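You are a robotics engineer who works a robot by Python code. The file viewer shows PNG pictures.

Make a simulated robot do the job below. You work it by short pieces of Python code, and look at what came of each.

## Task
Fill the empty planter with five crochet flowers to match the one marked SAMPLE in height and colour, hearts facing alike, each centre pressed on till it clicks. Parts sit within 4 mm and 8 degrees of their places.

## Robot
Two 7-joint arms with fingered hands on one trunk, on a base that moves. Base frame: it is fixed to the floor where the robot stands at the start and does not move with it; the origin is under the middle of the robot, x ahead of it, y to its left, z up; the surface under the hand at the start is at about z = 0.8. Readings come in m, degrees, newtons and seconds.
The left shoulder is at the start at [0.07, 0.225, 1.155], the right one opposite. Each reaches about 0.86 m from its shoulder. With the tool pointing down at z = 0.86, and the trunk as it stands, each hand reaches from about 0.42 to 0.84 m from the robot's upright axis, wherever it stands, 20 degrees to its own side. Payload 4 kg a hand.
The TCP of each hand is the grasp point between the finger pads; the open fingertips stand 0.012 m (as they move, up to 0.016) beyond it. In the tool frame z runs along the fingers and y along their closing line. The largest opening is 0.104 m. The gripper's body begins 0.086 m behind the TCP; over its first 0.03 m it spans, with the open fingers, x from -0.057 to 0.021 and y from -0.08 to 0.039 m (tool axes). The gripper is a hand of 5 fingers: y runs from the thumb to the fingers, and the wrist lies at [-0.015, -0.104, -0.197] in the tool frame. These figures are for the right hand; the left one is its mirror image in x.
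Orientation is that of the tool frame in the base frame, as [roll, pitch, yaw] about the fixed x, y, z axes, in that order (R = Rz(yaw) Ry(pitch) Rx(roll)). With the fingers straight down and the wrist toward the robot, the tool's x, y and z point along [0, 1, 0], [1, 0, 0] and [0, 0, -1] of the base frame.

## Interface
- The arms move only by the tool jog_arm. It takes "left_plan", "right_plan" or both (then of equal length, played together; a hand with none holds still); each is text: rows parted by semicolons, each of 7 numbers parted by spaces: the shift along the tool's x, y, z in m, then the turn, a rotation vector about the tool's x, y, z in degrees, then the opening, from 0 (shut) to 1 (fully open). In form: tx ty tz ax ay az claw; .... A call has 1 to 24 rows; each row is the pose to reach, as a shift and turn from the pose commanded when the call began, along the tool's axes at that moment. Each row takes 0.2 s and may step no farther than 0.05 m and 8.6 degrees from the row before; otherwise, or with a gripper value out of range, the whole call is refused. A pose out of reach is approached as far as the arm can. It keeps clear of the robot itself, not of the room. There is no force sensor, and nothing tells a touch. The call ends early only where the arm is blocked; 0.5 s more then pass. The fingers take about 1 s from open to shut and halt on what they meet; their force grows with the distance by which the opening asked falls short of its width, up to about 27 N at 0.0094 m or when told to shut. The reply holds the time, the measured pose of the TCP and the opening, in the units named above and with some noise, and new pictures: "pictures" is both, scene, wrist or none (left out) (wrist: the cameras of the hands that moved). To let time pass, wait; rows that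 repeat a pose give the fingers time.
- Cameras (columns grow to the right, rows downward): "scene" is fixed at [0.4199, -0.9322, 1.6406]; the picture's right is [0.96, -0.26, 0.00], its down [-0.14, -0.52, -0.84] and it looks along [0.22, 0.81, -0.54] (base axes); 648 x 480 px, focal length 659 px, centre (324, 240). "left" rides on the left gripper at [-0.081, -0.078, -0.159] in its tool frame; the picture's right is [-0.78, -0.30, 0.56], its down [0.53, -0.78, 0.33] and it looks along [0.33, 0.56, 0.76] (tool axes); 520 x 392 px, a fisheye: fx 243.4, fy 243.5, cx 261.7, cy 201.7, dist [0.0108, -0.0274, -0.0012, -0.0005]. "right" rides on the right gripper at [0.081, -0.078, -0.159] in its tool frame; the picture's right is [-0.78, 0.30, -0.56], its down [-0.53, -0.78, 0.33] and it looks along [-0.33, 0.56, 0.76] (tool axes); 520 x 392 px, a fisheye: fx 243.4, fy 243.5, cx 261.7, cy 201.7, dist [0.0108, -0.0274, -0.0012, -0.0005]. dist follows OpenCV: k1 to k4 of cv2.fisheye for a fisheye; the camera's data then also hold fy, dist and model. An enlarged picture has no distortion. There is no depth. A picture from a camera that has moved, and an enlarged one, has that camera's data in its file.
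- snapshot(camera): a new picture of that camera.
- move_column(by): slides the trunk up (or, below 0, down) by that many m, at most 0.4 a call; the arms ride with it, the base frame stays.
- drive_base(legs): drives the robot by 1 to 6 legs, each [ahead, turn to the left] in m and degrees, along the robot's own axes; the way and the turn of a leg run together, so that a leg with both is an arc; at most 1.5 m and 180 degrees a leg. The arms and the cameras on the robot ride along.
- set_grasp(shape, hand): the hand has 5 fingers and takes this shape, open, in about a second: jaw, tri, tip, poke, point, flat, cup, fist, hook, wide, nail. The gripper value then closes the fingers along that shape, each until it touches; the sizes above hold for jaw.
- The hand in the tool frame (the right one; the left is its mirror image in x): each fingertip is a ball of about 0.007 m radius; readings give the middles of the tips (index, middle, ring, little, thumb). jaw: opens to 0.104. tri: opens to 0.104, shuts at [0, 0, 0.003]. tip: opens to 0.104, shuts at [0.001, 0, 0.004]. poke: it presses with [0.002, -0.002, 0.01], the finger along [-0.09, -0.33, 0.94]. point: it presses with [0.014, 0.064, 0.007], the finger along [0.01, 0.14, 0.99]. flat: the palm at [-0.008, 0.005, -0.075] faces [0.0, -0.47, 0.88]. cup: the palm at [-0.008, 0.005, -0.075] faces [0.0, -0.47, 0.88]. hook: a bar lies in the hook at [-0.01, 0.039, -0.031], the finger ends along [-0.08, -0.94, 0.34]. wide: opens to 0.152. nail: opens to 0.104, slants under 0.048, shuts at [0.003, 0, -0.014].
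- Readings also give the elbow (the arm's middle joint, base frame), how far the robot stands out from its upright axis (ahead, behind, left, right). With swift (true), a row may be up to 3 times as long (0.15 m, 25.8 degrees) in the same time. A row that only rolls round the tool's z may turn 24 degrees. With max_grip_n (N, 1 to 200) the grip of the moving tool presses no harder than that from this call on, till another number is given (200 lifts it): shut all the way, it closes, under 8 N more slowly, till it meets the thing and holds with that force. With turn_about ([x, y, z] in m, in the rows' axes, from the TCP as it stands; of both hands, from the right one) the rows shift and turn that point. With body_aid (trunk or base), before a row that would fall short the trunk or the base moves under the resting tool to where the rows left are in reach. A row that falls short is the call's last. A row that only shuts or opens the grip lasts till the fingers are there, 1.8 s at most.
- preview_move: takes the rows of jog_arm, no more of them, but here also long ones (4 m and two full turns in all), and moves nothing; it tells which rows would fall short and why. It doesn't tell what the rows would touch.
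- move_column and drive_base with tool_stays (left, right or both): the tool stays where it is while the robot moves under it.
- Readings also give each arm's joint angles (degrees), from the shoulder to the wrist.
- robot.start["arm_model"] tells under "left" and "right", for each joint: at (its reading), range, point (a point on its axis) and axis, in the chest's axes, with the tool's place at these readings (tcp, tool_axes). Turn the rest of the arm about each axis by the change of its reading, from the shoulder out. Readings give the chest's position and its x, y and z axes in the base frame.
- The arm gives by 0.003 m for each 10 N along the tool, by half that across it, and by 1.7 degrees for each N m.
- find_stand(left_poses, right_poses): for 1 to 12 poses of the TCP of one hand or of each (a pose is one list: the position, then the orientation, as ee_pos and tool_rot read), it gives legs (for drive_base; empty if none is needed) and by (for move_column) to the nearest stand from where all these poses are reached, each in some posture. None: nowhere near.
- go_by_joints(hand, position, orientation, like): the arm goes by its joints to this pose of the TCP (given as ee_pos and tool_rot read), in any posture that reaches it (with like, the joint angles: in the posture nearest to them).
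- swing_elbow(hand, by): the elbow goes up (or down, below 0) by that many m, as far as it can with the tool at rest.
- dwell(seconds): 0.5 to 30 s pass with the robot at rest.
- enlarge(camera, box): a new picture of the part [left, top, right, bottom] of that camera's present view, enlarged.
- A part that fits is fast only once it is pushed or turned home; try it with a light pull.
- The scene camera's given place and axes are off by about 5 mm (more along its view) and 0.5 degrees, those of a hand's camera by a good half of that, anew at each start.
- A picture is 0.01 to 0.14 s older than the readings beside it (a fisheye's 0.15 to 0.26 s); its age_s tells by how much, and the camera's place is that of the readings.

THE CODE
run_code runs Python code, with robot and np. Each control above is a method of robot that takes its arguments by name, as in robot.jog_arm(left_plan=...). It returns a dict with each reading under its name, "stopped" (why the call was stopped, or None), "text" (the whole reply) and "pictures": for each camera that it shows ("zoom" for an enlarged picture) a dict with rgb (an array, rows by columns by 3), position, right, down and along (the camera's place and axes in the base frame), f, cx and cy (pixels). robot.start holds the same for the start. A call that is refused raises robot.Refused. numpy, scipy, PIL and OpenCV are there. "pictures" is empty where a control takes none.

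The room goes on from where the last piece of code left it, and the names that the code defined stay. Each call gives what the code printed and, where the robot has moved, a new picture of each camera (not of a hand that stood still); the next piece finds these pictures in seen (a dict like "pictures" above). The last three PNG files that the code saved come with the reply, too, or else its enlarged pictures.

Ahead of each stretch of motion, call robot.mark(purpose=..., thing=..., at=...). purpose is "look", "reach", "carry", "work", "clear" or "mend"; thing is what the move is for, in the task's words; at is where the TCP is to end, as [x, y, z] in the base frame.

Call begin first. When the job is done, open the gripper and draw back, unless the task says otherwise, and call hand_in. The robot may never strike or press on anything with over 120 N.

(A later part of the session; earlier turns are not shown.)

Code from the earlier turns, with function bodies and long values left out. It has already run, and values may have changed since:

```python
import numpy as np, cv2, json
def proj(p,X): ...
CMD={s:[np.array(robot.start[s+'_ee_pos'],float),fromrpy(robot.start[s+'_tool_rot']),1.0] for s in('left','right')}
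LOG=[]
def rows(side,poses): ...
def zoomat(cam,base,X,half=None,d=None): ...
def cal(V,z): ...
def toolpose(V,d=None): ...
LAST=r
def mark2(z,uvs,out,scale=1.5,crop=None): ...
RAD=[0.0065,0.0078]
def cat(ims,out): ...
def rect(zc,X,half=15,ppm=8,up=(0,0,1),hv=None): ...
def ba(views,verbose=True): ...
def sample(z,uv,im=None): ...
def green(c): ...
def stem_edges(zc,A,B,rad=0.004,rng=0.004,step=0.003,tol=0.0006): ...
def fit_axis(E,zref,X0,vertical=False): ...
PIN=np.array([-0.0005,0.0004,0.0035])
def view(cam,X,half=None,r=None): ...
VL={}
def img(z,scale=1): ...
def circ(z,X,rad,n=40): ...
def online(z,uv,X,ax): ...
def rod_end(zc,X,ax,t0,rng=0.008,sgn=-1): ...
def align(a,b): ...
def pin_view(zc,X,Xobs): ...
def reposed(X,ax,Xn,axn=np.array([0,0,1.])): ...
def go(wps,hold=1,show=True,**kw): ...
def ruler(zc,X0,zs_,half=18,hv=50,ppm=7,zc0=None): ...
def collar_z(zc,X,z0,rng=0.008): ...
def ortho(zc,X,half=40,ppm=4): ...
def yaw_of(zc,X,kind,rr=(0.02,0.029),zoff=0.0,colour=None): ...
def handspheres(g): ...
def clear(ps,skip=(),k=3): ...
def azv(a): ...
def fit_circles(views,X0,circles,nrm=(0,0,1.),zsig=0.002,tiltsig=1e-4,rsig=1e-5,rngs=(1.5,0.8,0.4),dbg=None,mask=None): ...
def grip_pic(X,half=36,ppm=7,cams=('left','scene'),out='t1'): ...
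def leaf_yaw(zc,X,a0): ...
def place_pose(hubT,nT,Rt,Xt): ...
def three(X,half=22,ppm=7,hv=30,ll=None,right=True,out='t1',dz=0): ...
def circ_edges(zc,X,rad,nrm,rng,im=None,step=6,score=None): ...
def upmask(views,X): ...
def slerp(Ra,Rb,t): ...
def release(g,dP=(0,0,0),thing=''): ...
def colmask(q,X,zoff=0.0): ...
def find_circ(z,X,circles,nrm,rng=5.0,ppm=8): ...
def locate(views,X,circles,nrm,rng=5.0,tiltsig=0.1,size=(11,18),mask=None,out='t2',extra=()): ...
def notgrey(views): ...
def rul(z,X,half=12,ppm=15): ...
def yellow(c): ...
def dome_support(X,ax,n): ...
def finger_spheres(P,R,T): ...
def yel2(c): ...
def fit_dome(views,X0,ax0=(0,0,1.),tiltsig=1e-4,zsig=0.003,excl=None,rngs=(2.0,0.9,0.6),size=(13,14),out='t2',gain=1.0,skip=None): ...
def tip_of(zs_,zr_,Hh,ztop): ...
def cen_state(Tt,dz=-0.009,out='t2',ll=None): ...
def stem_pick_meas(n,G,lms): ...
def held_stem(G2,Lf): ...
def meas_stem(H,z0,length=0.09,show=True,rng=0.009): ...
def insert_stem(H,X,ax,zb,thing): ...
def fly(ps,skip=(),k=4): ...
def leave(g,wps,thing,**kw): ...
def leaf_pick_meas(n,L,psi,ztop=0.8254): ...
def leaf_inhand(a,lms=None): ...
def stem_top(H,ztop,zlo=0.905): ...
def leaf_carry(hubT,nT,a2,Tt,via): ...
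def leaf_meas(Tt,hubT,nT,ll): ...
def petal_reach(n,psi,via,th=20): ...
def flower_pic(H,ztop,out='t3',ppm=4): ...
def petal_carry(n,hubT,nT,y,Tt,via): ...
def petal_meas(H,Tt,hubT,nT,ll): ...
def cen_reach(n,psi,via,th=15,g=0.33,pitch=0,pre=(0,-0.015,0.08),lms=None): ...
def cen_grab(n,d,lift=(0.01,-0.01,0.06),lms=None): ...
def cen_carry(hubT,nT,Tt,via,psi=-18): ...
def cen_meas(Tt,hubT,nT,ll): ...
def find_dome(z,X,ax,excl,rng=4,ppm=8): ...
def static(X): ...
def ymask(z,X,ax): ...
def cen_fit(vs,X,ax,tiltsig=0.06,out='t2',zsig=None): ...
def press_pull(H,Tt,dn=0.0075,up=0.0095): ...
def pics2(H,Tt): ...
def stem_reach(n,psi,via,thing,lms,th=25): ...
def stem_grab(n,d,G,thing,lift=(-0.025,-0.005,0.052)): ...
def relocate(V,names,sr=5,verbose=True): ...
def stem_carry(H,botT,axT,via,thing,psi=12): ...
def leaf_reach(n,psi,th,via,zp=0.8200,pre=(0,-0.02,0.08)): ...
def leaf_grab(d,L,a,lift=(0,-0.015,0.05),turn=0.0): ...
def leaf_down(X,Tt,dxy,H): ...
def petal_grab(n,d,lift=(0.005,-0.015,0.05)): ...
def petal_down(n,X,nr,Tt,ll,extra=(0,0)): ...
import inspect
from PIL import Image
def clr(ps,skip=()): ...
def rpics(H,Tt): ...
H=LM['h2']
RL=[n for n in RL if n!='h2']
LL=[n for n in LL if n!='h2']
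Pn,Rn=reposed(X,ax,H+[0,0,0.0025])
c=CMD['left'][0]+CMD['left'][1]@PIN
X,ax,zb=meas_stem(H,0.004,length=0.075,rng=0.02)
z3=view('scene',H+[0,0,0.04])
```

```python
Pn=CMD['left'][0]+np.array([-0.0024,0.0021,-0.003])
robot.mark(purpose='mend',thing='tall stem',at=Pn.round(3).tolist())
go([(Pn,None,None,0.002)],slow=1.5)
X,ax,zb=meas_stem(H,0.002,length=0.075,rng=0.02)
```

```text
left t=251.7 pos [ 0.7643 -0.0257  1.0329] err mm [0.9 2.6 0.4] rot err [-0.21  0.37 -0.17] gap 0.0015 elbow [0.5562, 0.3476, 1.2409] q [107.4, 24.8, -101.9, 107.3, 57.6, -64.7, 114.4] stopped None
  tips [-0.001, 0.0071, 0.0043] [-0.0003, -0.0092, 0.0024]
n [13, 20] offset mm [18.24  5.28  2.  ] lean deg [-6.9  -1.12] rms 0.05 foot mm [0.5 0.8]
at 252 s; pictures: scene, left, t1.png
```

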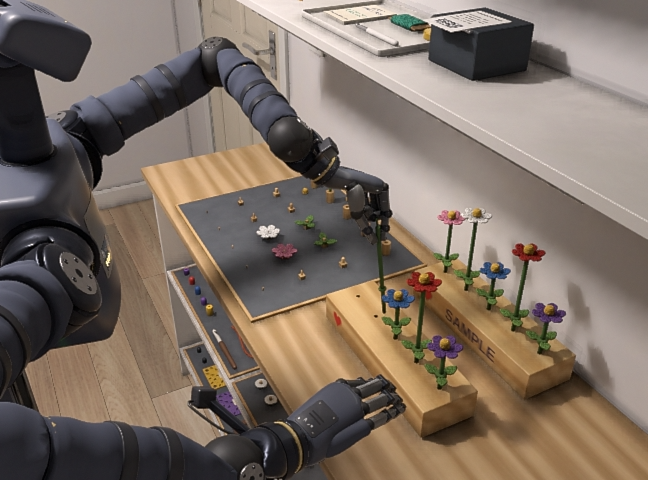

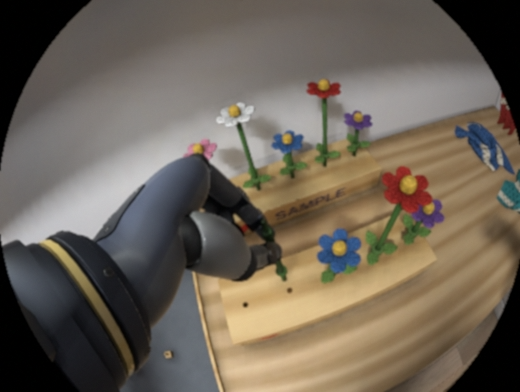

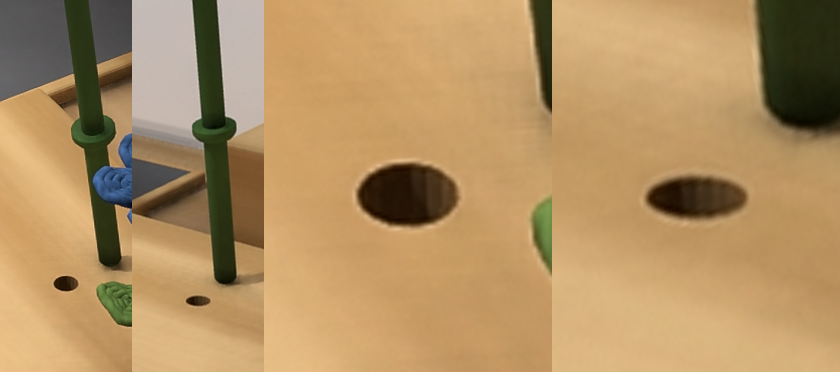

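```python
c=CMD['left'][0]+CMD['left'][1]@PIN
zz=three(c+[0,0,0.008],half=24,ppm=7,hv=36,ll=LL,out='t2')
Hs=H+[0.018,0.005,0]
zs=view('scene',Hs+[0,0,0.01]); zr=cal(VL['right'],view('right',Hs+[0,0,0.01],25))
cat([img(rect(z,Hs+[0,0,0.003],14,12,hv=14)) for z in(zs,zr)],'t1')
X,ax,zb=meas_stem(Hs,0.002,length=0.05,rng=0.012,show=False)
z3=view('scene',H+[0,0,0.04]); print('collar',collar_z(z3,X+ax*0.056,0.92)); print(toolpose(VL['left'])[0],CMD['left'][0]); print(LAST['text'])
```

```text
left d [ 0.15 -0.48 -2.97  0.07  0.02 -0.12] {'h1': 0.13, 'kv': 0.16, 'kr': 0.33, 'kb': 1.0, 'kw': 0.94, 'e1': 0.28}
n [10, 16] offset mm [0.29 0.44 2.  ] lean deg [-6.93 -1.19] rms 0.02 foot mm [0.3 0.7]
collar 918.55
[ 0.7624 -0.028   1.0354] [ 0.7634 -0.0283  1.0325]
time: 251.7
left_ee_pos: [0.7643, -0.0257, 1.0329]
left_tool_rot: [176.4, 25.9, 100.3]
left_finger_gap: 0.0015
left_shape: tip
left_fingertips: [[-0.001, 0.0071, 0.0043], [0.008, -0.004, -0.0488], [0.0248, -0.0069, -0.0559], [0.0354, -0.0084, -0.0631], [-0.0003, -0.0092, 0.0024]]
left_joint angles: [107.4, 24.8, -101.9, 107.3, 57.6, -64.7, 114.4]
left_elbow: [0.5562, 0.3476, 1.2409]
right_ee_pos: [0.6107, -0.3656, 0.9805]
right_tool_rot: [144.9, -9.9, 115.0]
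right_finger_gap: 0.1037
right_shape: jaw
right_fingertips: [[0.0063, 0.058, 0.0027], [-0.0108, 0.0596, 0.0033], [-0.0284, 0.059, -0.0004], [-0.0428, 0.0572, -0.0188], [0.0, -0.0584, 0.0015]]
right_joint angles: [31.2, 116.2, -65.0, 127.3, -119.8, -22.3, -144.5]
right_elbow: [0.2048, -0.5299, 1.2638]
left joints allow a turn about the tool's z of: [60.0, -100.0]
trunk travel left (down, up): [-0.646, 0.294]
robot x, y, heading: [0.1919, -0.0008, -0.0]
stands out: [0.607, 0.27, 0.411, 0.595]
chest position: [0.193, -0.0, 1.1511]
chest axes: [[1.0, -0.0001, -0.0001], [0.0001, 1.0, 0.0002], [0.0001, -0.0002, 1.0]]
at 252 s; pictures: t2.png, t1.png
```

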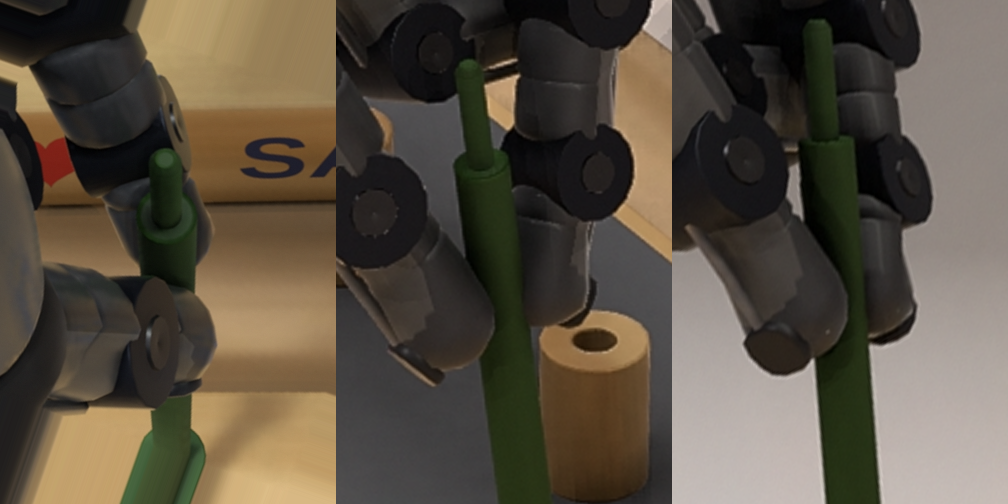

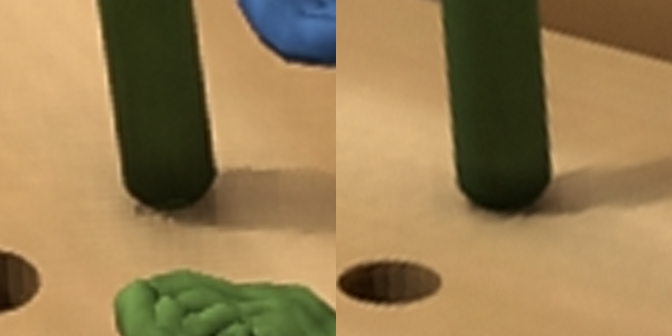

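```python
print(RAD,PIN)
print('right cam',zz[2]['position'], 'left cam', zz[0]['position'])
P,Rr=toolpose(VL['left']); T=P+np.array(LAST['left_fingertips'])[[0,4]]@Rr.T; print(T)
ims=[]
for z in zz:
    q=rect(z,c+[0,0,0.004],20,9,hv=26); q['rgb']=np.clip(q['rgb']*1.8,0,255).astype(np.uint8)
    ims.append(mark2(q,circ(q,T[0],RAD[0],24)+circ(q,T[1],RAD[1],24)+[proj(q,X+ax*t) for t in np.arange(0.15,0.212,0.004)],None,1))
cat(ims,'t1')
```

```text
[0.0065, 0.0078] [-0.0005  0.0004  0.0035]
right cam [ 0.447  -0.3723  1.0746] left cam [ 0.6721 -0.048   1.2104]
[[ 0.7701 -0.0292  1.0324]
 [ 0.7538 -0.0312  1.0328]]
at 252 s; pictures: t1.png
```

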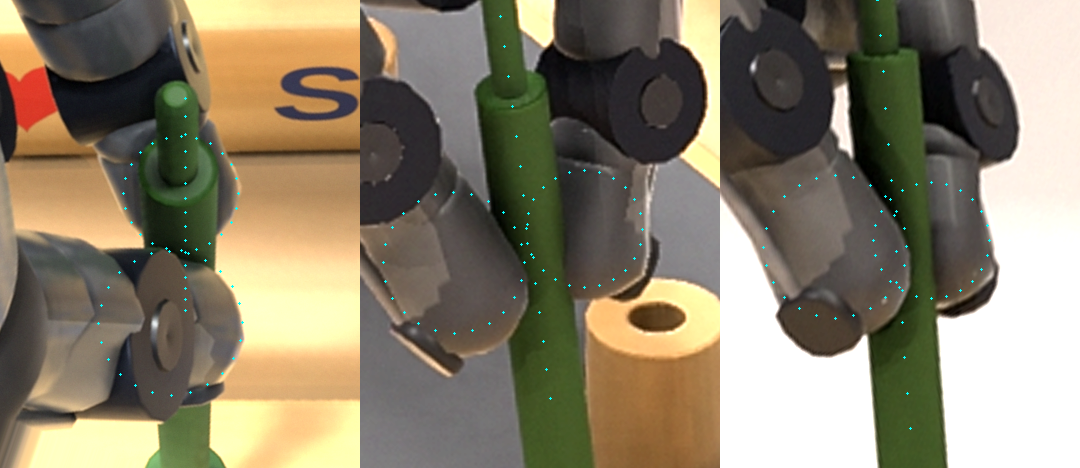

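```python
import os,glob
print(os.getcwd()); fs=sorted(glob.glob('*')); print(len(fs),fs[:10],fs[-30:])
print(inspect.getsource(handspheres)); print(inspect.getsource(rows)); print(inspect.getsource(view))
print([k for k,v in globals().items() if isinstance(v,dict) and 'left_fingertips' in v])
Image.new('RGB',(8,8)).save('/tmp/n.png')
```

```text
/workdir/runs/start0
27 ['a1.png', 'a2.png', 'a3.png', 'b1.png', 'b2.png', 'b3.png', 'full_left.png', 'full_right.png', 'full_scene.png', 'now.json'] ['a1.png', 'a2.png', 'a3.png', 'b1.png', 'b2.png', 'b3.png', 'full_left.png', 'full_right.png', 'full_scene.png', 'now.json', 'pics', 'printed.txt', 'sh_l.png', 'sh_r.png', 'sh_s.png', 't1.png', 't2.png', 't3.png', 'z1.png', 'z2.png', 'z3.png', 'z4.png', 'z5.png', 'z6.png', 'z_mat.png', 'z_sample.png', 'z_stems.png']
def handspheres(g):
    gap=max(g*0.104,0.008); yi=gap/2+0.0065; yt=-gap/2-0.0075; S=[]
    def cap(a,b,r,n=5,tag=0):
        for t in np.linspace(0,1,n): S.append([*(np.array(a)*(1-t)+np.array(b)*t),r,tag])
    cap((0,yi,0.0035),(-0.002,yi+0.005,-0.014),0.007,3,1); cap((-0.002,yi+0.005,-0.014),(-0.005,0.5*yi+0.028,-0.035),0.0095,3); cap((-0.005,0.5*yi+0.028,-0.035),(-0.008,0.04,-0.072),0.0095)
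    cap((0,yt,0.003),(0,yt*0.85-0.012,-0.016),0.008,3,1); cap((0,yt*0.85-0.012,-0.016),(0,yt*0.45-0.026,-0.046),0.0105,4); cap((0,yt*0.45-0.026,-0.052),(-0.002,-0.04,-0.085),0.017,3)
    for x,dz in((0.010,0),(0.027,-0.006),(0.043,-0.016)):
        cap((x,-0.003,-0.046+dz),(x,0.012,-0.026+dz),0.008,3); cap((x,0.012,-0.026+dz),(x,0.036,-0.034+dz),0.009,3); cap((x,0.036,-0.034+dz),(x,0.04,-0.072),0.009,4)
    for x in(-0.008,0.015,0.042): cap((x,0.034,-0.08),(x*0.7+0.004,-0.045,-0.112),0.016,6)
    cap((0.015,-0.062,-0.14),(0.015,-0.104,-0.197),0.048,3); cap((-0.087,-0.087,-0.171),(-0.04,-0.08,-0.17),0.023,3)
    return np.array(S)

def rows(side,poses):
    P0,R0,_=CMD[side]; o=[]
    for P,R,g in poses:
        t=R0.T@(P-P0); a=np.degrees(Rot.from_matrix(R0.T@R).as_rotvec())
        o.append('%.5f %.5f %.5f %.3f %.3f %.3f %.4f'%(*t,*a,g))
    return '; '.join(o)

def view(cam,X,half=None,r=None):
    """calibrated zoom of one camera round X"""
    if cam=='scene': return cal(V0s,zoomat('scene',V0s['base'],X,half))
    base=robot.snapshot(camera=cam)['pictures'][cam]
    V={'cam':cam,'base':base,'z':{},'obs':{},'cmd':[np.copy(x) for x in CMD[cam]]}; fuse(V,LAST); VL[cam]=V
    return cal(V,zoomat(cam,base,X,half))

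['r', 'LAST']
at 252 s; pictures: n.png
```

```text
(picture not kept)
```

```python
fs=sorted(glob.glob('pics/*')); print(len(fs),fs[:5],fs[-5:])
ls=[f for f in fs if 'left' in f]; print(len(ls)); print([os.path.basename(f) for f in ls][-200:])
Image.new('RGB',(8,8)).save('/tmp/n.png')
```

```text
3438 ['pics/000_left.json', 'pics/000_left.png', 'pics/000_right.json', 'pics/000_right.png', 'pics/000_scene.json'] ['pics/997_right.png', 'pics/998_zoom.json', 'pics/998_zoom.png', 'pics/999_zoom.json', 'pics/999_zoom.png']
306
['1482_left.json', '1482_left.png', '1485_left.json', '1485_left.png', '1499_left.json', '1499_left.png', '149_left.json', '149_left.png', '150_left.json', '150_left.png', '1511_left.json', '1511_left.png', '1522_left.json', '1522_left.png', '1552_left.json', '1552_left.png', '1584_left.json', '1584_left.png', '1585_left.json', '1585_left.png', '1624_left.json', '1624_left.png', '1625_left.json', '1625_left.png', '1665_left.json', '1665_left.png', '1666_left.json', '1666_left.png', '187_left.json', '187_left.png', '203_left.json', '203_left.png', '206_left.json', '206_left.png', '208_left.json', '208_left.png', '212_left.json', '212_left.png', '214_left.json', '214_left.png', '220_left.json', '220_left.png', '222_left.json', '222_left.png', '249_left.json', '249_left.png', '260_left.json', '260_left.png', '277_left.json', '277_left.png', '282_left.json', '282_left.png', '286_left.json', '286_left.png', '298_left.json', '298_left.png', '306_left.json', '306_left.png', '309_left.json', '309_left.png', '311_left.json', '311_left.png', '314_left.json', '314_left.png', '316_left.json', '316_left.png', '319_left.json', '319_left.png', '326_left.json', '326_left.png', '336_left.json', '336_left.png', '354_left.json', '354_left.png', '356_left.json', '356_left.png',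 '373_left.json', '373_left.png', '375_left.json', '375_left.png', '392_left.json', '392_left.png', '398_left.json', '398_left.png', '407_left.json', '407_left.png', '409_left.json', '409_left.png', '412_left.json', '412_left.png', '414_left.json', '414_left.png', '417_left.json', '417_left.png', '432_left.json', '432_left.png', '450_left.json', '450_left.png', '452_left.json', '452_left.png', '470_left.json', '470_left.png', '492_left.json', '492_left.png', '504_left.json', '504_left.png', '510_left.json', '510_left.png', '513_left.json', '513_left.png', '515_left.json', '515_left.png', '518_left.json', '518_left.png', '521_left.json', '521_left.png', '539_left.json', '539_left.png', '541_left.json', '541_left.png', '559_left.json', '559_left.png', '561_left.json', '561_left.png', '579_left.json', '579_left.png', '587_left.json', '587_left.png', '605_left.json', '605_left.png', '608_left.json', '608_left.png', '611_left.json', '611_left.png', '626_left.json', '626_left.png', '630_left.json', '630_left.png', '632_left.json', '632_left.png', '643_left.json', '643_left.png', '670_left.json', '670_left.png', '674_left.json', '674_left.png', '691_left.json', '691_left.png', '694_left.json', '694_left.png', '703_left.json', '703_left.png', '714_left.json', '714_left.png', '739_left.json', '739_left.png', '742_left.json', '742_left.png', '767_left.json', '767_left.png', '769_left.json', '769_left.png', '783_left.json', '783_left.png', '787_left.json', '787_left.png', '809_left.json', '809_left.png', '812_left.json', '812_left.png', '819_left.json', '819_left.png', '822_left.json', '822_left.png', '847_left.json', '847_left.png', '849_left.json', '849_left.png', '866_left.json', '866_left.png', '870_left.json', '870_left.png', '896_left.json', '896_left.png', '899_left.json', '899_left.png',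 '909_left.json', '909_left.png', '912_left.json', '912_left.png', '934_left.json', '934_left.png', '944_left.json', '944_left.png', '957_left.json', '957_left.png', '976_left.json', '976_left.png', '995_left.json', '995_left.png']
at 252 s; pictures: n.png
```

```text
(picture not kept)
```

```python
import json
J={}
for f in glob.glob('pics/*.json'):
    i=int(os.path.basename(f).split('_')[0]); J[i]=(f,json.load(open(f)))
print(J[1482]); print(J[1483])
out=[]
for i in sorted(J):
    f,j=J[i]
    if f.endswith('_left.json'): out.append((i,np.round(j['position'],3).tolist()))
print([o for o in out if o[0]>700])
Image.new('RGB',(8,8)).save('/tmp/n.png')
```

```text
('pics/1482_left.json', {'position': [0.7978, 0.185, 1.2169], 'right': [0.2132, -0.9606, -0.1784], 'down': [-0.8462, -0.0902, -0.5251], 'along': [0.4883, 0.2629, -0.8321], 'f': 243.4, 'cx': 261.7, 'cy': 201.7, 'fy': 243.5, 'dist': [0.0108, -0.0274, -0.0012, -0.0005], 'model': 'fisheye', 'age_s': 0.201})
('pics/1483_zoom.json', {'position': [0.7978, 0.185, 1.2169], 'right': [0.2132, -0.9606, -0.1784], 'down': [-0.8462, -0.0902, -0.5251], 'along': [0.4883, 0.2629, -0.8321], 'f': 1488.6, 'cx': 185.4, 'cy': -32.3, 'age_s': 0.201})
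[(714, [0.716, -0.144, 1.227]), (742, [0.72, -0.152, 1.208]), (767, [0.72, -0.152, 1.208]), (769, [0.722, -0.152, 1.073]), (783, [0.722, -0.152, 1.073]), (787, [0.529, 0.508, 1.007]), (809, [0.529, 0.508, 1.007]), (812, [0.536, 0.492, 1.056]), (822, [0.724, -0.2, 1.232]), (847, [0.724, -0.2, 1.232]), (849, [0.725, -0.2, 1.21]), (870, [0.43, 0.333, 0.998]), (899, [0.441, 0.322, 1.056]), (909, [0.441, 0.322, 1.056]), (912, [0.699, -0.178, 1.228]), (944, [0.7, -0.178, 1.216]), (957, [0.7, -0.178, 1.216]), (1010, [0.803, 0.273, 1.089]), (1027, [0.779, 0.267, 1.14]), (1109, [0.436, 0.599, 1.0]), (1130, [0.436, 0.599, 1.0]), (1132, [0.436, 0.6, 0.998]), (1135, [0.436, 0.6, 0.998]), (1137, [0.446, 0.594, 1.032]), (1148, [0.446, 0.594, 1.032]), (1152, [0.536, 0.58, 1.008]), (1157, [0.533, 0.581, 1.002]), (1170, [0.541, 0.493, 1.072]), (1184, [0.694, -0.102, 1.146]), (1215, [0.694, -0.102, 1.146]), (1217, [0.694, -0.104, 1.07]), (1239, [0.595, 0.182, 1.007]), (1271, [0.605, 0.161, 1.065]), (1281, [0.711, -0.137, 1.151]), (1314, [0.713, -0.136, 1.128]), (1364, [0.84, 0.22, 0.997]), (1373, [0.824, 0.211, 1.054]), (1385, [0.698, -0.108, 1.152]), (1407, [0.699, -0.109, 1.141]), (1470, [0.694, -0.093, 1.166]), (1473, [0.817, 0.19, 1.167]), (1482, [0.798, 0.185, 1.217]), (1499, [0.687, -0.053, 1.224]), (1522, [0.686, -0.055, 1.212]), (1585, [0.686, -0.052, 1.213]), (1625, [0.679, -0.052, 1.21]), (1666, [0.677, -0.049, 1.207])]
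at 252 s; pictures: n.png
```

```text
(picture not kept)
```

```python
import cv2
base=VL['left']['base']; Bc=np.array([base['right'],base['down'],base['along']]); 
Pq,Rq=toolpose(VL['left']); zl=zz[0]
pc=Bc@(Pq+Rq@PIN-np.array(zl['position'])); dist=np.linalg.norm(pc); w=pc/dist; u=np.cross([0,1,0],w); u/=np.linalg.norm(u); v=np.cross(w,u)
gx,gy=np.meshgrid(np.arange(-110,110)/5.5e3,np.arange(-130,130)/5.5e3); D=pc+gx[...,None]*u+gy[...,None]*v
outs=[]; cur=None; 
for i in sorted(J):
    f,j=J[i]
    if f.endswith('_left.json') and 'position' in j: cur=j
    if f.endswith('_zoom.json') and cur is not None and 'position' in j and np.allclose(j['position'],cur['position'],atol=3e-3):
        B=np.array([cur['right'],cur['down'],cur['along']]); Z=np.array([j['right'],j['down'],j['along']]); Dz=D@B@Z.T
        x=j['cx']+j['f']*Dz[...,0]/Dz[...,2]; y=j['cy']+j['f']*Dz[...,1]/Dz[...,2]
        im=np.array(Image.open(f.replace('.json','.png')).convert('RGB'))
        if Dz[130,110,2]>0 and 60<x[130,110]<im.shape[1]-60 and 60<y[130,110]<im.shape[0]-60:
            o=cv2.remap(im,x.astype(np.float32),y.astype(np.float32),cv2.INTER_LINEAR); 
            c0=o[60:130,80:130].reshape(-1,3).astype(float); gr=((c0[:,1]>1.25*c0[:,0])&(c0[:,1]>1.25*c0[:,2])).mean()
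            if gr>0.2: outs.append((i,o))
print([o[0] for o in outs])
from PIL import ImageDraw
tiles=[]
for i,o in outs:
    t=Image.fromarray(np.clip(o*1.5,0,255).astype(np.uint8)); ImageDraw.Draw(t).text((3,3),str(i),fill='yellow'); tiles.append(np.array(t))
while len(tiles)%6: tiles.append(np.zeros_like(tiles[0]))
Image.fromarray(np.vstack([np.hstack(tiles[k:k+6]) for k in range(0,len(tiles),6)])).save('t1.png')
```

```text
[117, 188, 202, 207, 213, 221, 287, 307, 312, 317, 327, 337, 357, 376, 612, 615, 631, 675, 695, 715, 740, 743, 770, 1011, 1012, 1028, 1110, 1158, 1171, 1185, 1218, 1474, 1483, 1523, 1586, 1626, 1667]
at 252 s; pictures: t1.png
```

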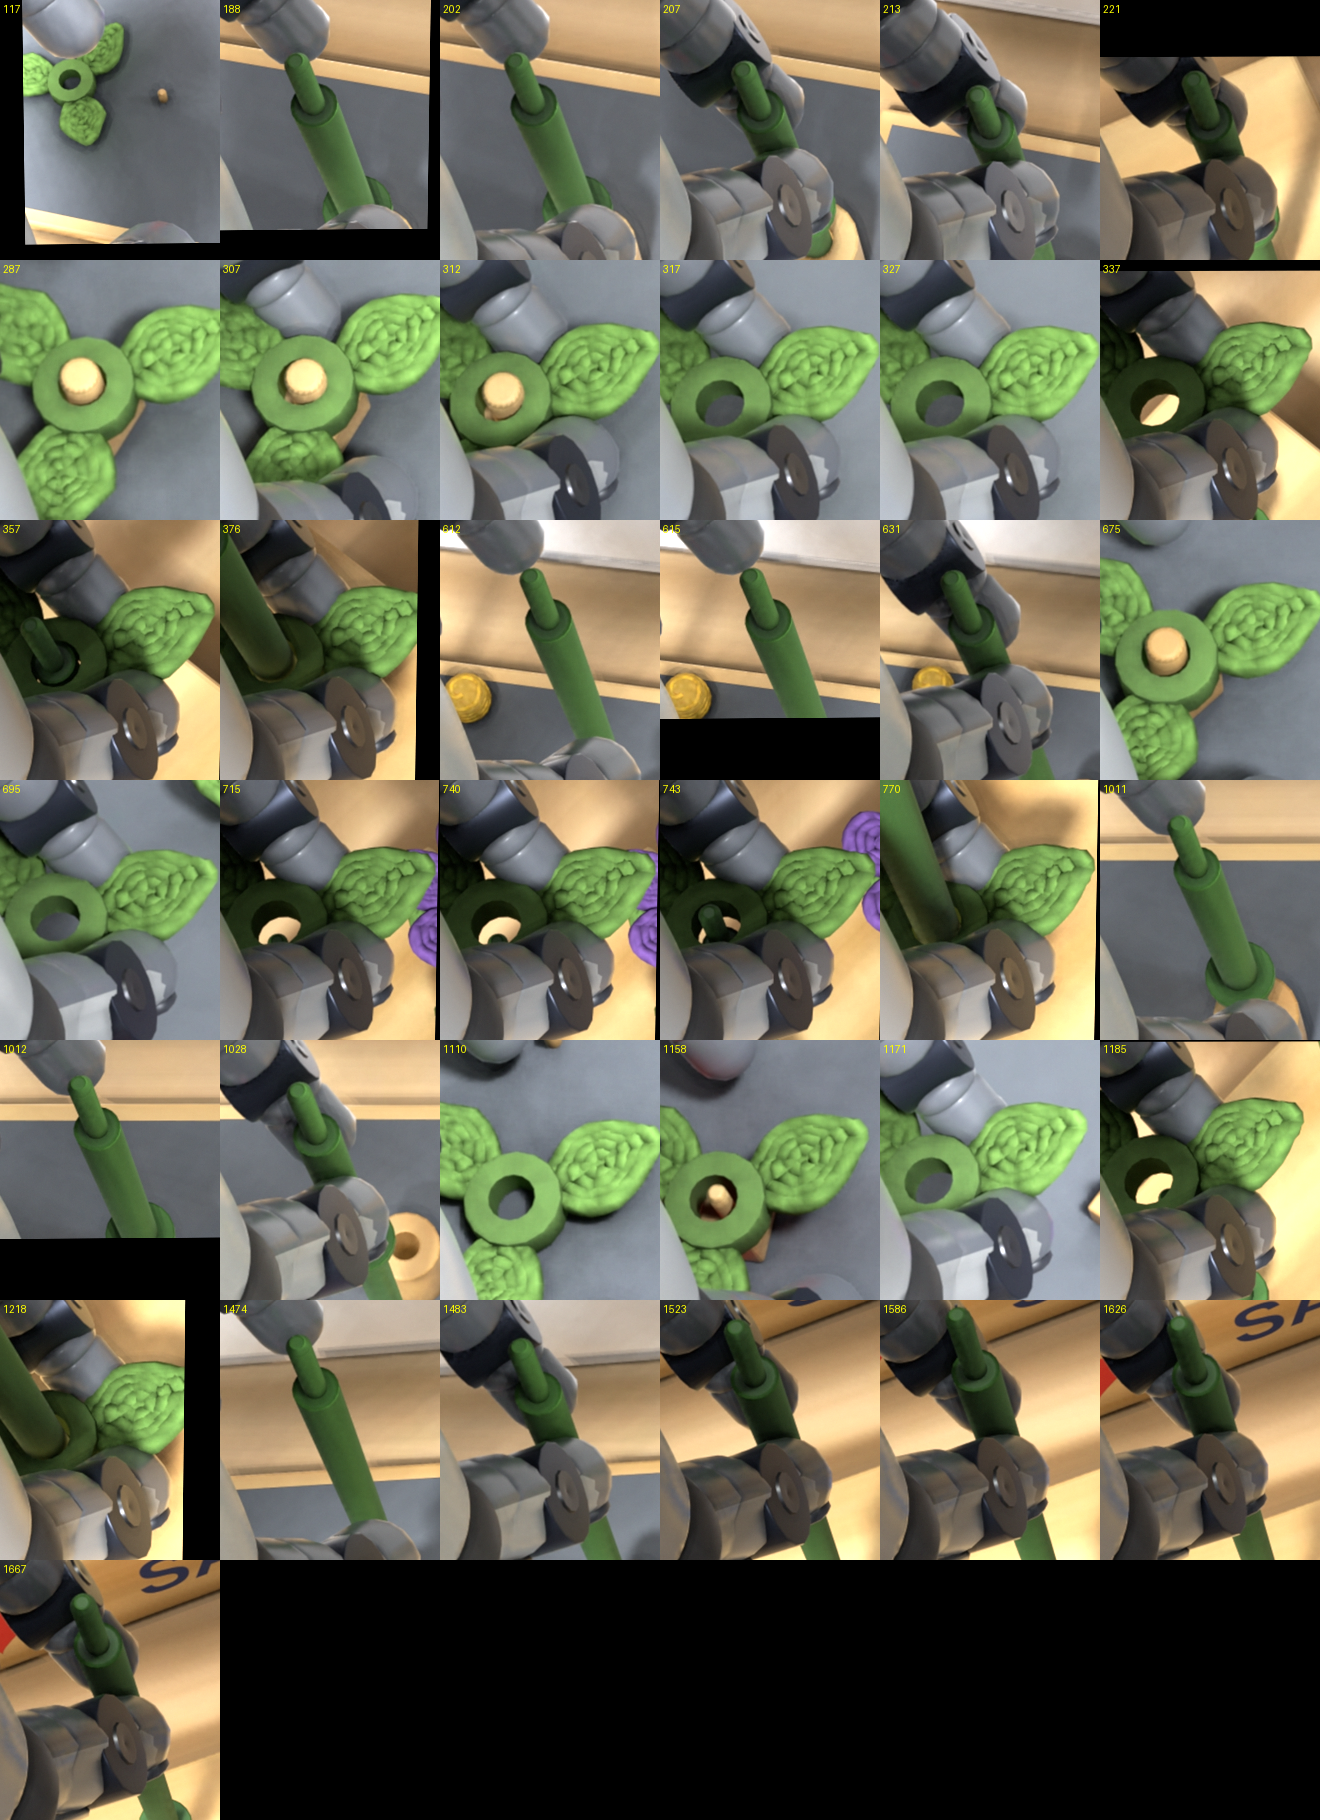

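```python
def stem_full(Xg,axg,z0,out='t1'):
    """whole held stem from the two fixed cameras; Xg a guess of a point on it at height z0"""
    zs=view('scene',H+[0,0,0.045]); zr=view('right',H+[0,0,0.04],35); V=VL['right']; relocate(V,RL,verbose=False); zr=cal(V,zr)
    zs2=view('scene',H+[0,0,0.16]); zr2=cal(V,zoomat('right',V['base'],H+[0,0,0.165],35))
    X,ax=Xg,axg
    for rng in(0.024,0.005):
        pt=lambda z:X+ax*(z-X[2])
        E=[stem_edges(z,pt(H[2]+a),pt(H[2]+b),rng=rng) for z,a,b in((zs,0.012,0.09),(zr,0.012,0.09),(zs2,0.11,0.165),(zr2,0.11,0.165))]
        X,ax,rms=fit_axis(sum(E,[]),H[2]+z0,X)
    e=[rod_end(z,X,ax,-0.001) for z in(zs,zr)]; zb=[z0+t+0.0025*k for t,k in e]
    top=rod_end(zr2,X,ax,0.211,sgn=1)[0]+X[2]
    print([len(a) for a in E],'offset mm',((X-H)*1000).round(2),'lean',np.degrees(ax[:2]).round(2),'rms %.2f'%rms,'foot',(np.array(zb)*1000).round(1),'top %.4f'%top,'len %.1f'%((top-H[2]-np.mean(zb))*1000*np.linalg.norm(ax)))
    c=X+ax*0.18
    cat([img(rect(zs,H+[0,0,0.004],22,6,hv=26)),img(rect(zr,H+[0,0,0.004],22,6,hv=26)),img(rect(zs2,c,22,6,hv=26)),img(rect(zr2,c,22,6,hv=26))],out)
    return X,ax,np.mean(zb)
X,ax,zb=stem_full(X,ax,0.002,'t2')
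Pn=CMD['left'][0]+[0,0,0.004]
robot.mark(purpose='mend',thing='tall stem',at=Pn.round(3).tolist())
go([(Pn,None,None,0.002)],slow=1.5)
X,ax,zb=stem_full(H+[0.009,0.003,0.004],np.array([-0.05,-0.01,1]),0.004)
```

```text
[17, 25, 18, 18] offset mm [18.24  5.22  2.  ] lean [-6.9  -1.03] rms 0.03 foot [0.5 0.8] top 1.0713 len 212.5
left t=252.6 pos [ 0.7629 -0.0271  1.0367] err mm [-0.5  1.2  0.2] rot err [-0.21  0.37 -0.07] gap 0.0022 elbow [0.5557, 0.3453, 1.2428] q [107.8, 24.8, -101.6, 107.1, 58.2, -64.9, 114.0] stopped None
  tips [-0.0011, 0.0083, 0.0039] [-0.0003, -0.0092, 0.0024]
[20, 24, 19, 19] offset mm [18.05 27.05  4.  ] lean [-6.47 -8.44] rms 0.03 foot [13.9 12.7] top 1.0728 len 203.2
at 253 s; pictures: scene, left, t2.png, t1.png
```

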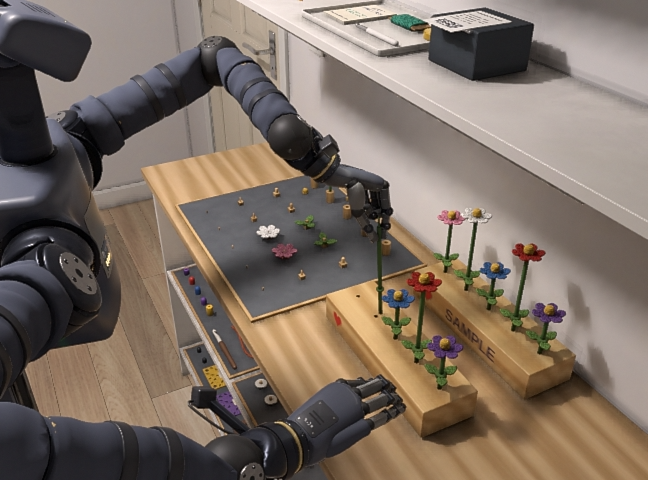

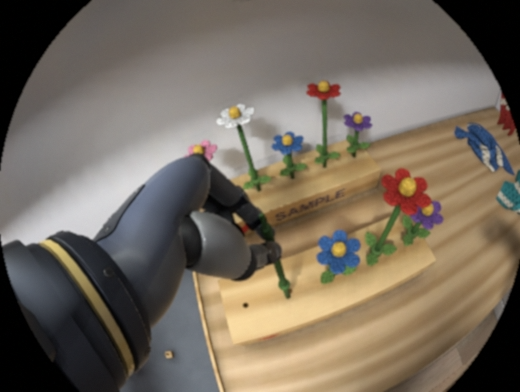

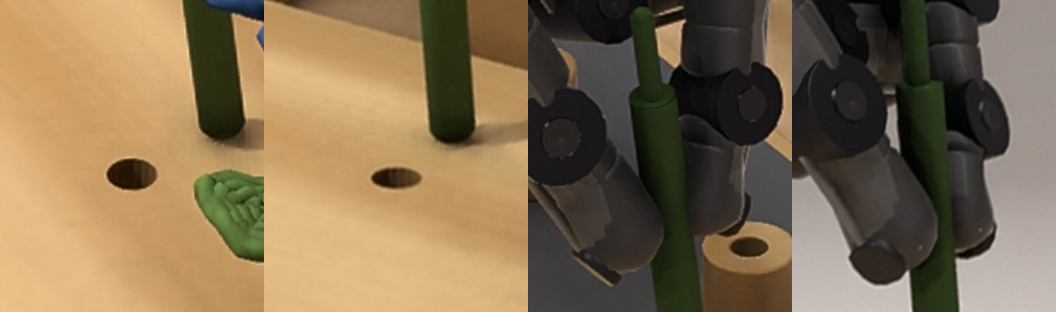

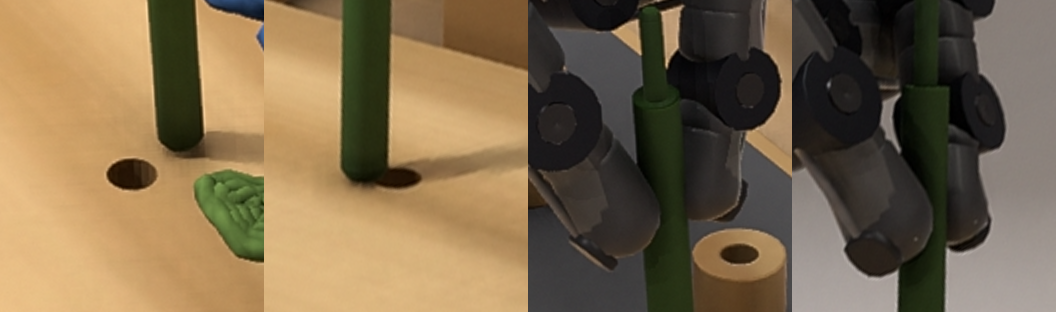

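```python
def lat(cam):
    z=view(cam,H+[0,0,0.04],None if cam=='scene' else 35)
    if cam=='right': z=cal(VL['right'],z)
    E=stem_edges(z,H+[0,0,0.014],H+[0,0,0.045],rng=0.028)
    if not E: return None
    return round(float(np.mean([(e[0]-H)@e[1] for e in E]))*1000,2)
import time
for i in range(6):
    r=robot.snapshot(camera='scene'); print(r.get('time'),r['text'][:80].replace('\n',' '),lat('scene'),lat('right')); time.sleep(0.1)
Image.new('RGB',(8,8)).save('/tmp/n.png')
```

```text
None taken -6.96 4.31
None taken -6.96 4.31
None taken -6.96 4.31
None taken -6.96 4.31
None taken -6.96 4.31
None taken -6.96 4.31
at 253 s; pictures: n.png
```

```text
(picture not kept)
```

```python
robot.mark(purpose='mend',thing='tall stem',at=CMD['left'][0].round(3).tolist())
r=robot.dwell(seconds=2.0); LAST=r; print(r['left_finger_gap'],r['left_fingertips'][0],r['left_fingertips'][4],lat('scene'),lat('right'))
X,ax,zb=stem_full(H+[0.0,0.0,0.004],np.array([0,0,1.]),0.004)
```

```text
0.0022 [-0.0011, 0.0083, 0.0039] [-0.0003, -0.0092, 0.0024] -2.32 -0.85
[23, 25, 19, 19] offset mm [4.51 3.6  4.  ] lean [-1.91 -0.59] rms 0.04 foot [0.6 0.4] top 1.0725 len 212.4
at 255 s; pictures: scene, t1.png
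```

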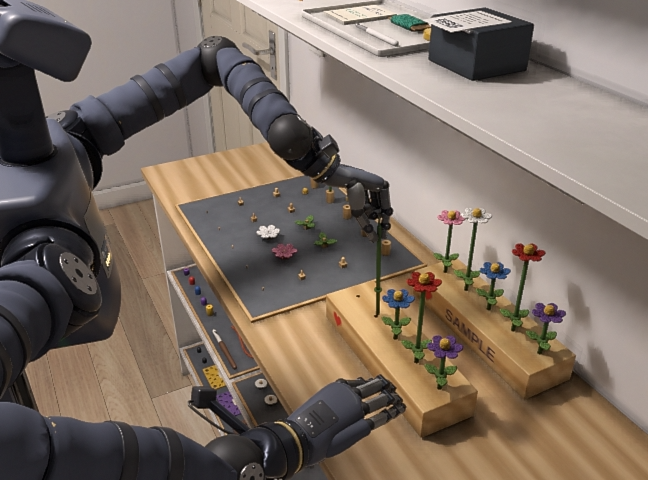

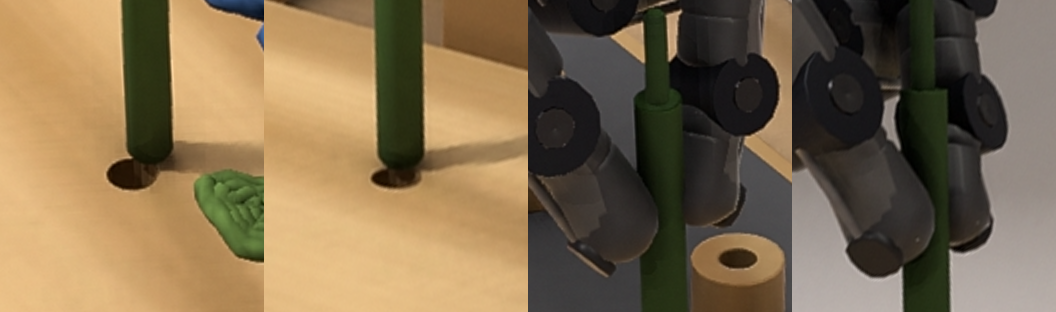

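```python
Rorig=[l for l in LOG if abs(l[1][2]-1.0454)<2e-4][-1][2]
Pn=np.array([0.7643,-0.032,1.042])
robot.mark(purpose='mend',thing='tall stem',at=Pn.round(3).tolist())
go([(Pn,Rorig,None,0.001)],slow=1.5,hold=3)
print(lat('scene'),lat('right'))
X,ax,zb=stem_full(H+[0.0,0.0,0.004],np.array([0,0,1.]),0.004)
```

```text
left t=256.9 pos [ 0.7637 -0.0295  1.0427] err mm [-0.6  2.5  0.7] rot err [-0.17  0.06 -0.06] gap 0.0022 elbow [0.5606, 0.3401, 1.2474] q [108.2, 23.9, -100.4, 104.7, 63.0, -65.2, 110.8] stopped None
  tips [-0.0011, 0.0083, 0.0039] [-0.0003, -0.0092, 0.0024]
0.05 -0.73
[23, 25, 19, 19] offset mm [-0.25 -0.74  4.  ] lean [-0.24 -0.14] rms 0.02 foot [5.1 6.1] top 1.0775 len 212.1
at 257 s; pictures: scene, left, t1.png
```

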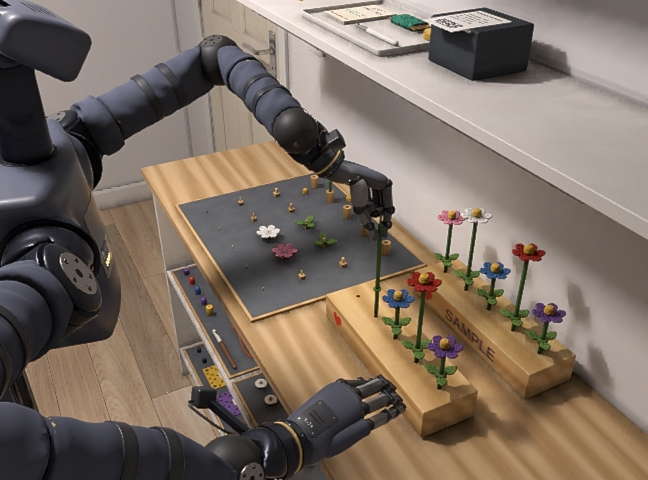

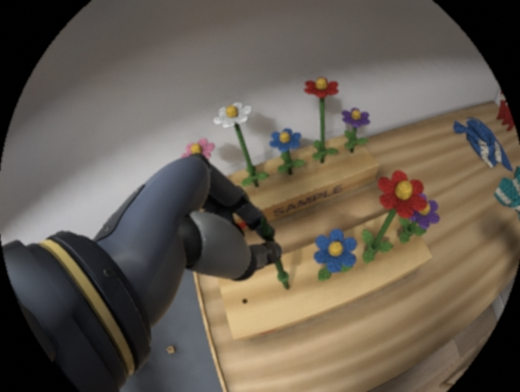

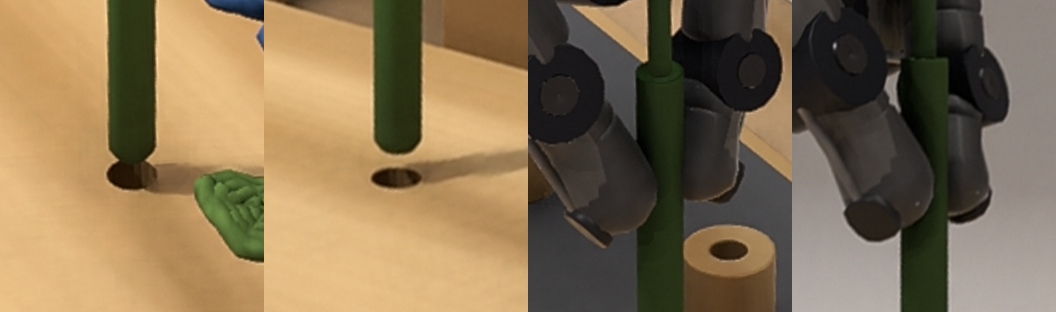

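```python
Pn=CMD['left'][0]+[0.0002,0.0005,-0.0043]
robot.mark(purpose='carry',thing='tall stem',at=Pn.round(3).tolist())
go([(Pn,None,None,0.002)],slow=1.5,hold=1)
X,ax,zb=stem_full(H+[0.0,0.0,0.002],np.array([0,0,1.]),0.002)
```

```text
left t=258.0 pos [ 0.764  -0.0294  1.0379] err mm [-0.5  2.1  0.2] rot err [-0.17  0.06 -0.06] gap 0.0022 elbow [0.5554, 0.3423, 1.2436] q [107.7, 24.0, -100.6, 104.8, 62.4, -65.0, 111.0] stopped None
  tips [-0.0011, 0.0083, 0.0039] [-0.0003, -0.0092, 0.0024]
[23, 25, 19, 19] offset mm [0.56 1.82 2.  ] lean [-0.39 -0.79] rms 0.04 foot [0.9 1.1] top 1.0733 len 212.6
at 258 s; pictures: scene, left, t1.png
```

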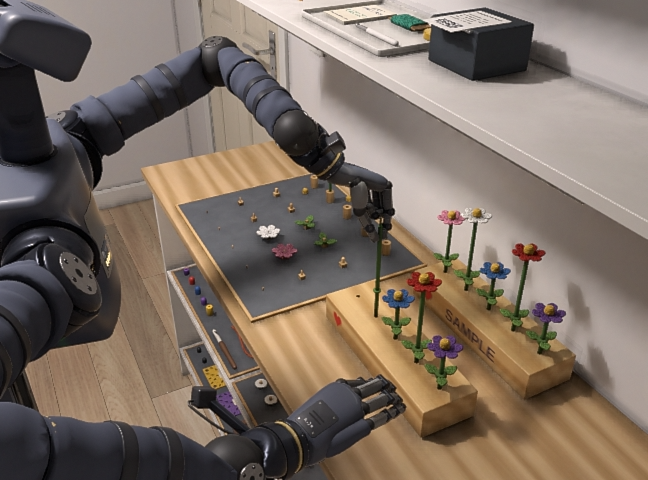

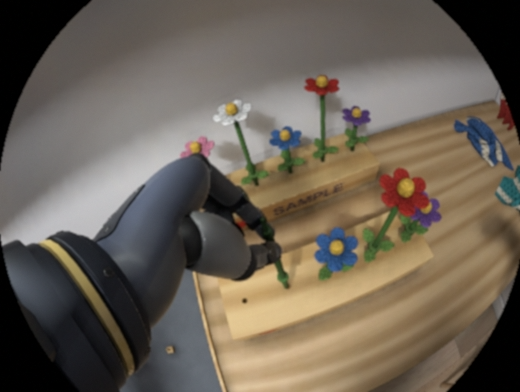

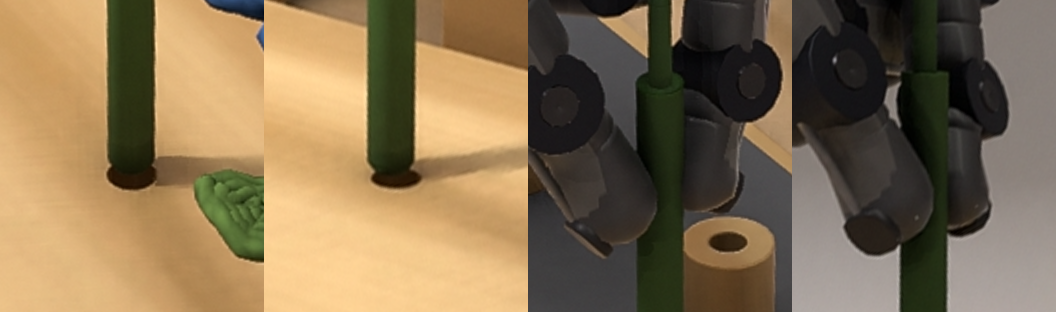

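```python
zl=view('left',H+[0,0,0.003],30); print(zl.get('age_s'), {k:v for k,v in VL['left']['base'].items() if k!='rgb'}.get('age_s'))
relocate(VL['left'],LL); zl=cal(VL['left'],zl)
zs=view('scene',H); zr=view('right',H,25); relocate(VL['right'],RL,verbose=False); zr=cal(VL['right'],zr)
t=np.radians(np.arange(0,360,20)); ring=H+0.0042*np.c_[np.cos(t),np.sin(t),0*t]
ims=[]
for z in(zl,zs,zr):
    q=rect(z,H+[0,0,0.003],12,14,hv=14); ims.append(mark2(q,proj(q,ring),None,1))
cat(ims,'t1')
```

```text
0.213 0.213
left d [ 0.12 -0.1  -1.49  0.03  0.02 -0.03] {'h1': 0.1, 'kv': 0.18, 'kr': 0.14, 'kb': 1.03, 'kw': 1.01, 'e1': 0.51}
at 258 s; pictures: t1.png
```

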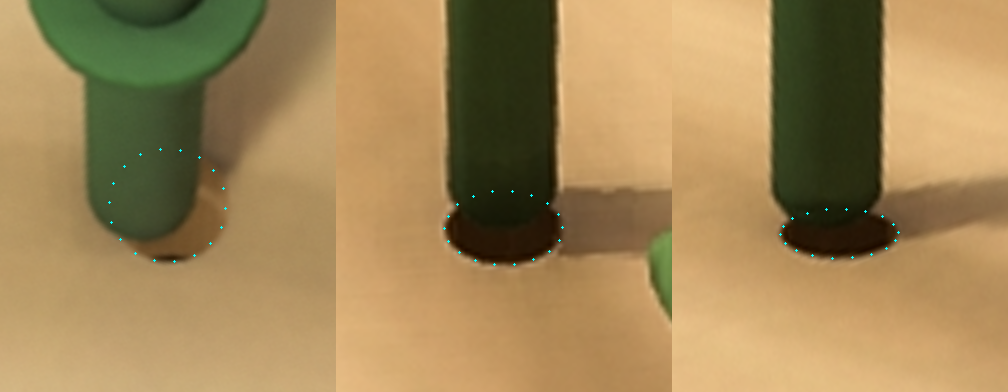

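```python
def foot3(out='t1'):
    zl=view('left',H+[0,0,0.003],30); relocate(VL['left'],LL,verbose=False); zl=cal(VL['left'],zl)
    zs=view('scene',H); zr=view('right',H,25); relocate(VL['right'],RL,verbose=False); zr=cal(VL['right'],zr); ims=[]
    t=np.radians(np.arange(0,360,20)); ring=H+0.0042*np.c_[np.cos(t),np.sin(t),0*t]
    for z in(zl,zs,zr):
        q=rect(z,H+[0,0,0.003],12,14,hv=14); ims.append(mark2(q,proj(q,ring),None,1))
    cat(ims,out)
r=robot.dwell(seconds=0.5); LAST=r
X,ax,zb=stem_full(H+[0.0,0.0,0.002],np.array([0,0,1.]),0.002,'t1'); foot3()
```

```text
[23, 24, 19, 19] offset mm [-0.17  1.32  2.  ] lean [-0.1  -0.57] rms 0.03 foot [1.4 1.6] top 1.0735 len 212.3
at 259 s; pictures: scene, t1.png
```

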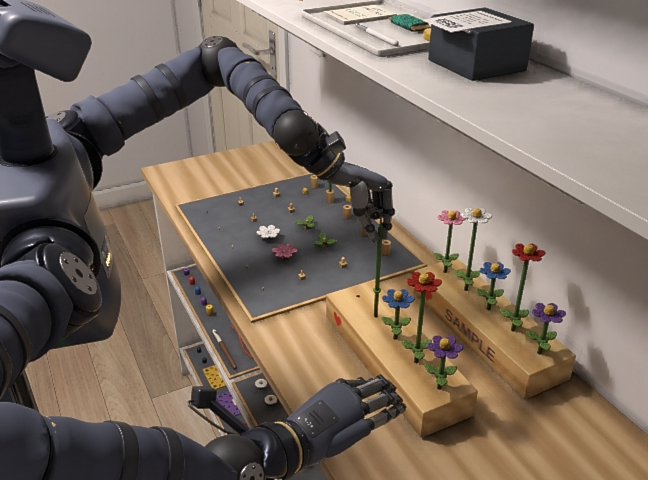

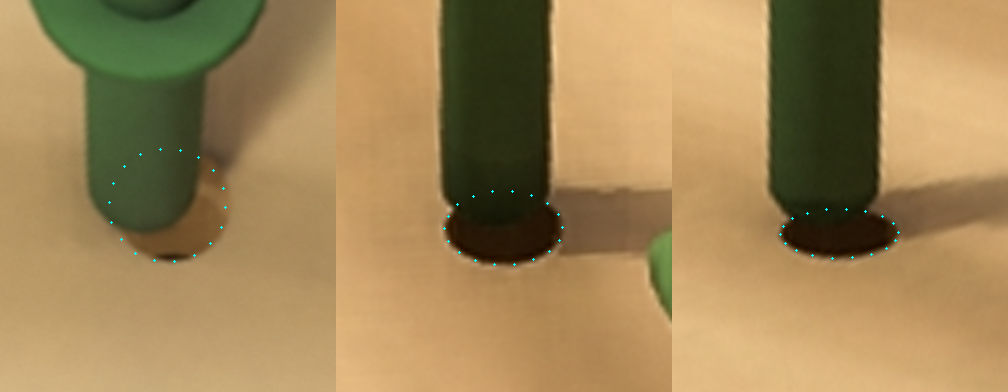

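```python
Pn=CMD['left'][0]+[0.0,-0.0008,-0.0004]
robot.mark(purpose='carry',thing='tall stem',at=Pn.round(3).tolist())
go([(Pn,None,None,0.001)],slow=1.0,hold=1)
X,ax,zb=stem_full(H+[0.0,0.0,0.002],np.array([0,0,1.]),0.002,'t1'); foot3()
```

```text
left t=259.4 pos [ 0.7651 -0.0311  1.0383] err mm [0.6 1.2 1. ] rot err [-0.17  0.06 -0.06] gap 0.0022 elbow [0.5573, 0.3404, 1.2415] q [107.7, 23.8, -100.6, 104.6, 62.4, -65.1, 111.1] stopped None
  tips [-0.0011, 0.0083, 0.0039] [-0.0003, -0.0092, 0.0024]
[23, 24, 19, 19] offset mm [-1.27 -2.49  2.  ] lean [0.25 0.31] rms 0.02 foot [4.5 2.6] top 1.0734 len 210.2
at 259 s; pictures: scene, t1.png
```

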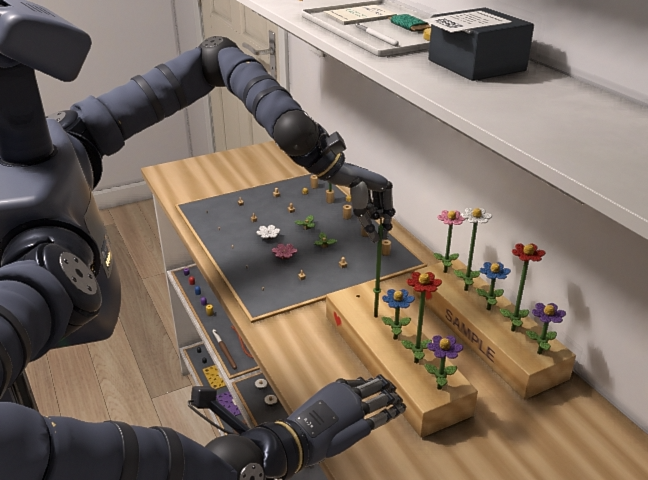

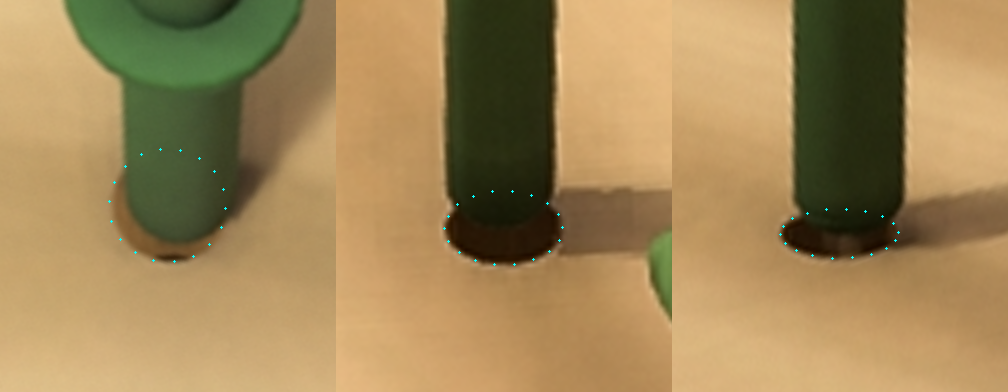

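```python
Pn=CMD['left'][0]+[-0.0001,0.0002,-0.0036]
robot.mark(purpose='carry',thing='tall stem',at=Pn.round(3).tolist())
go([(Pn,None,None,0.0004)],slow=0.8,hold=0)
X,ax,zb=stem_full(H+[0.0,0.0,0.002],np.array([0,0,1.]),0.002,'t2'); foot3()
```

```text
left t=261.7 pos [ 0.7643 -0.0306  1.0339] err mm [-0.1  1.5  0.2] rot err [-0.17  0.06 -0.06] gap 0.0022 elbow [0.5596, 0.3424, 1.2397] q [107.3, 23.9, -100.8, 104.8, 61.8, -65.0, 111.4] stopped None
  tips [-0.0011, 0.0083, 0.0039] [-0.0003, -0.0092, 0.0024]
[23, 25, 18, 18] offset mm [0.32 1.46 2.  ] lean [-0.35 -1.15] rms 0.03 foot [0.3 0.3] top 1.0724 len 212.4
at 262 s; pictures: scene, left, t2.png, t1.png
```

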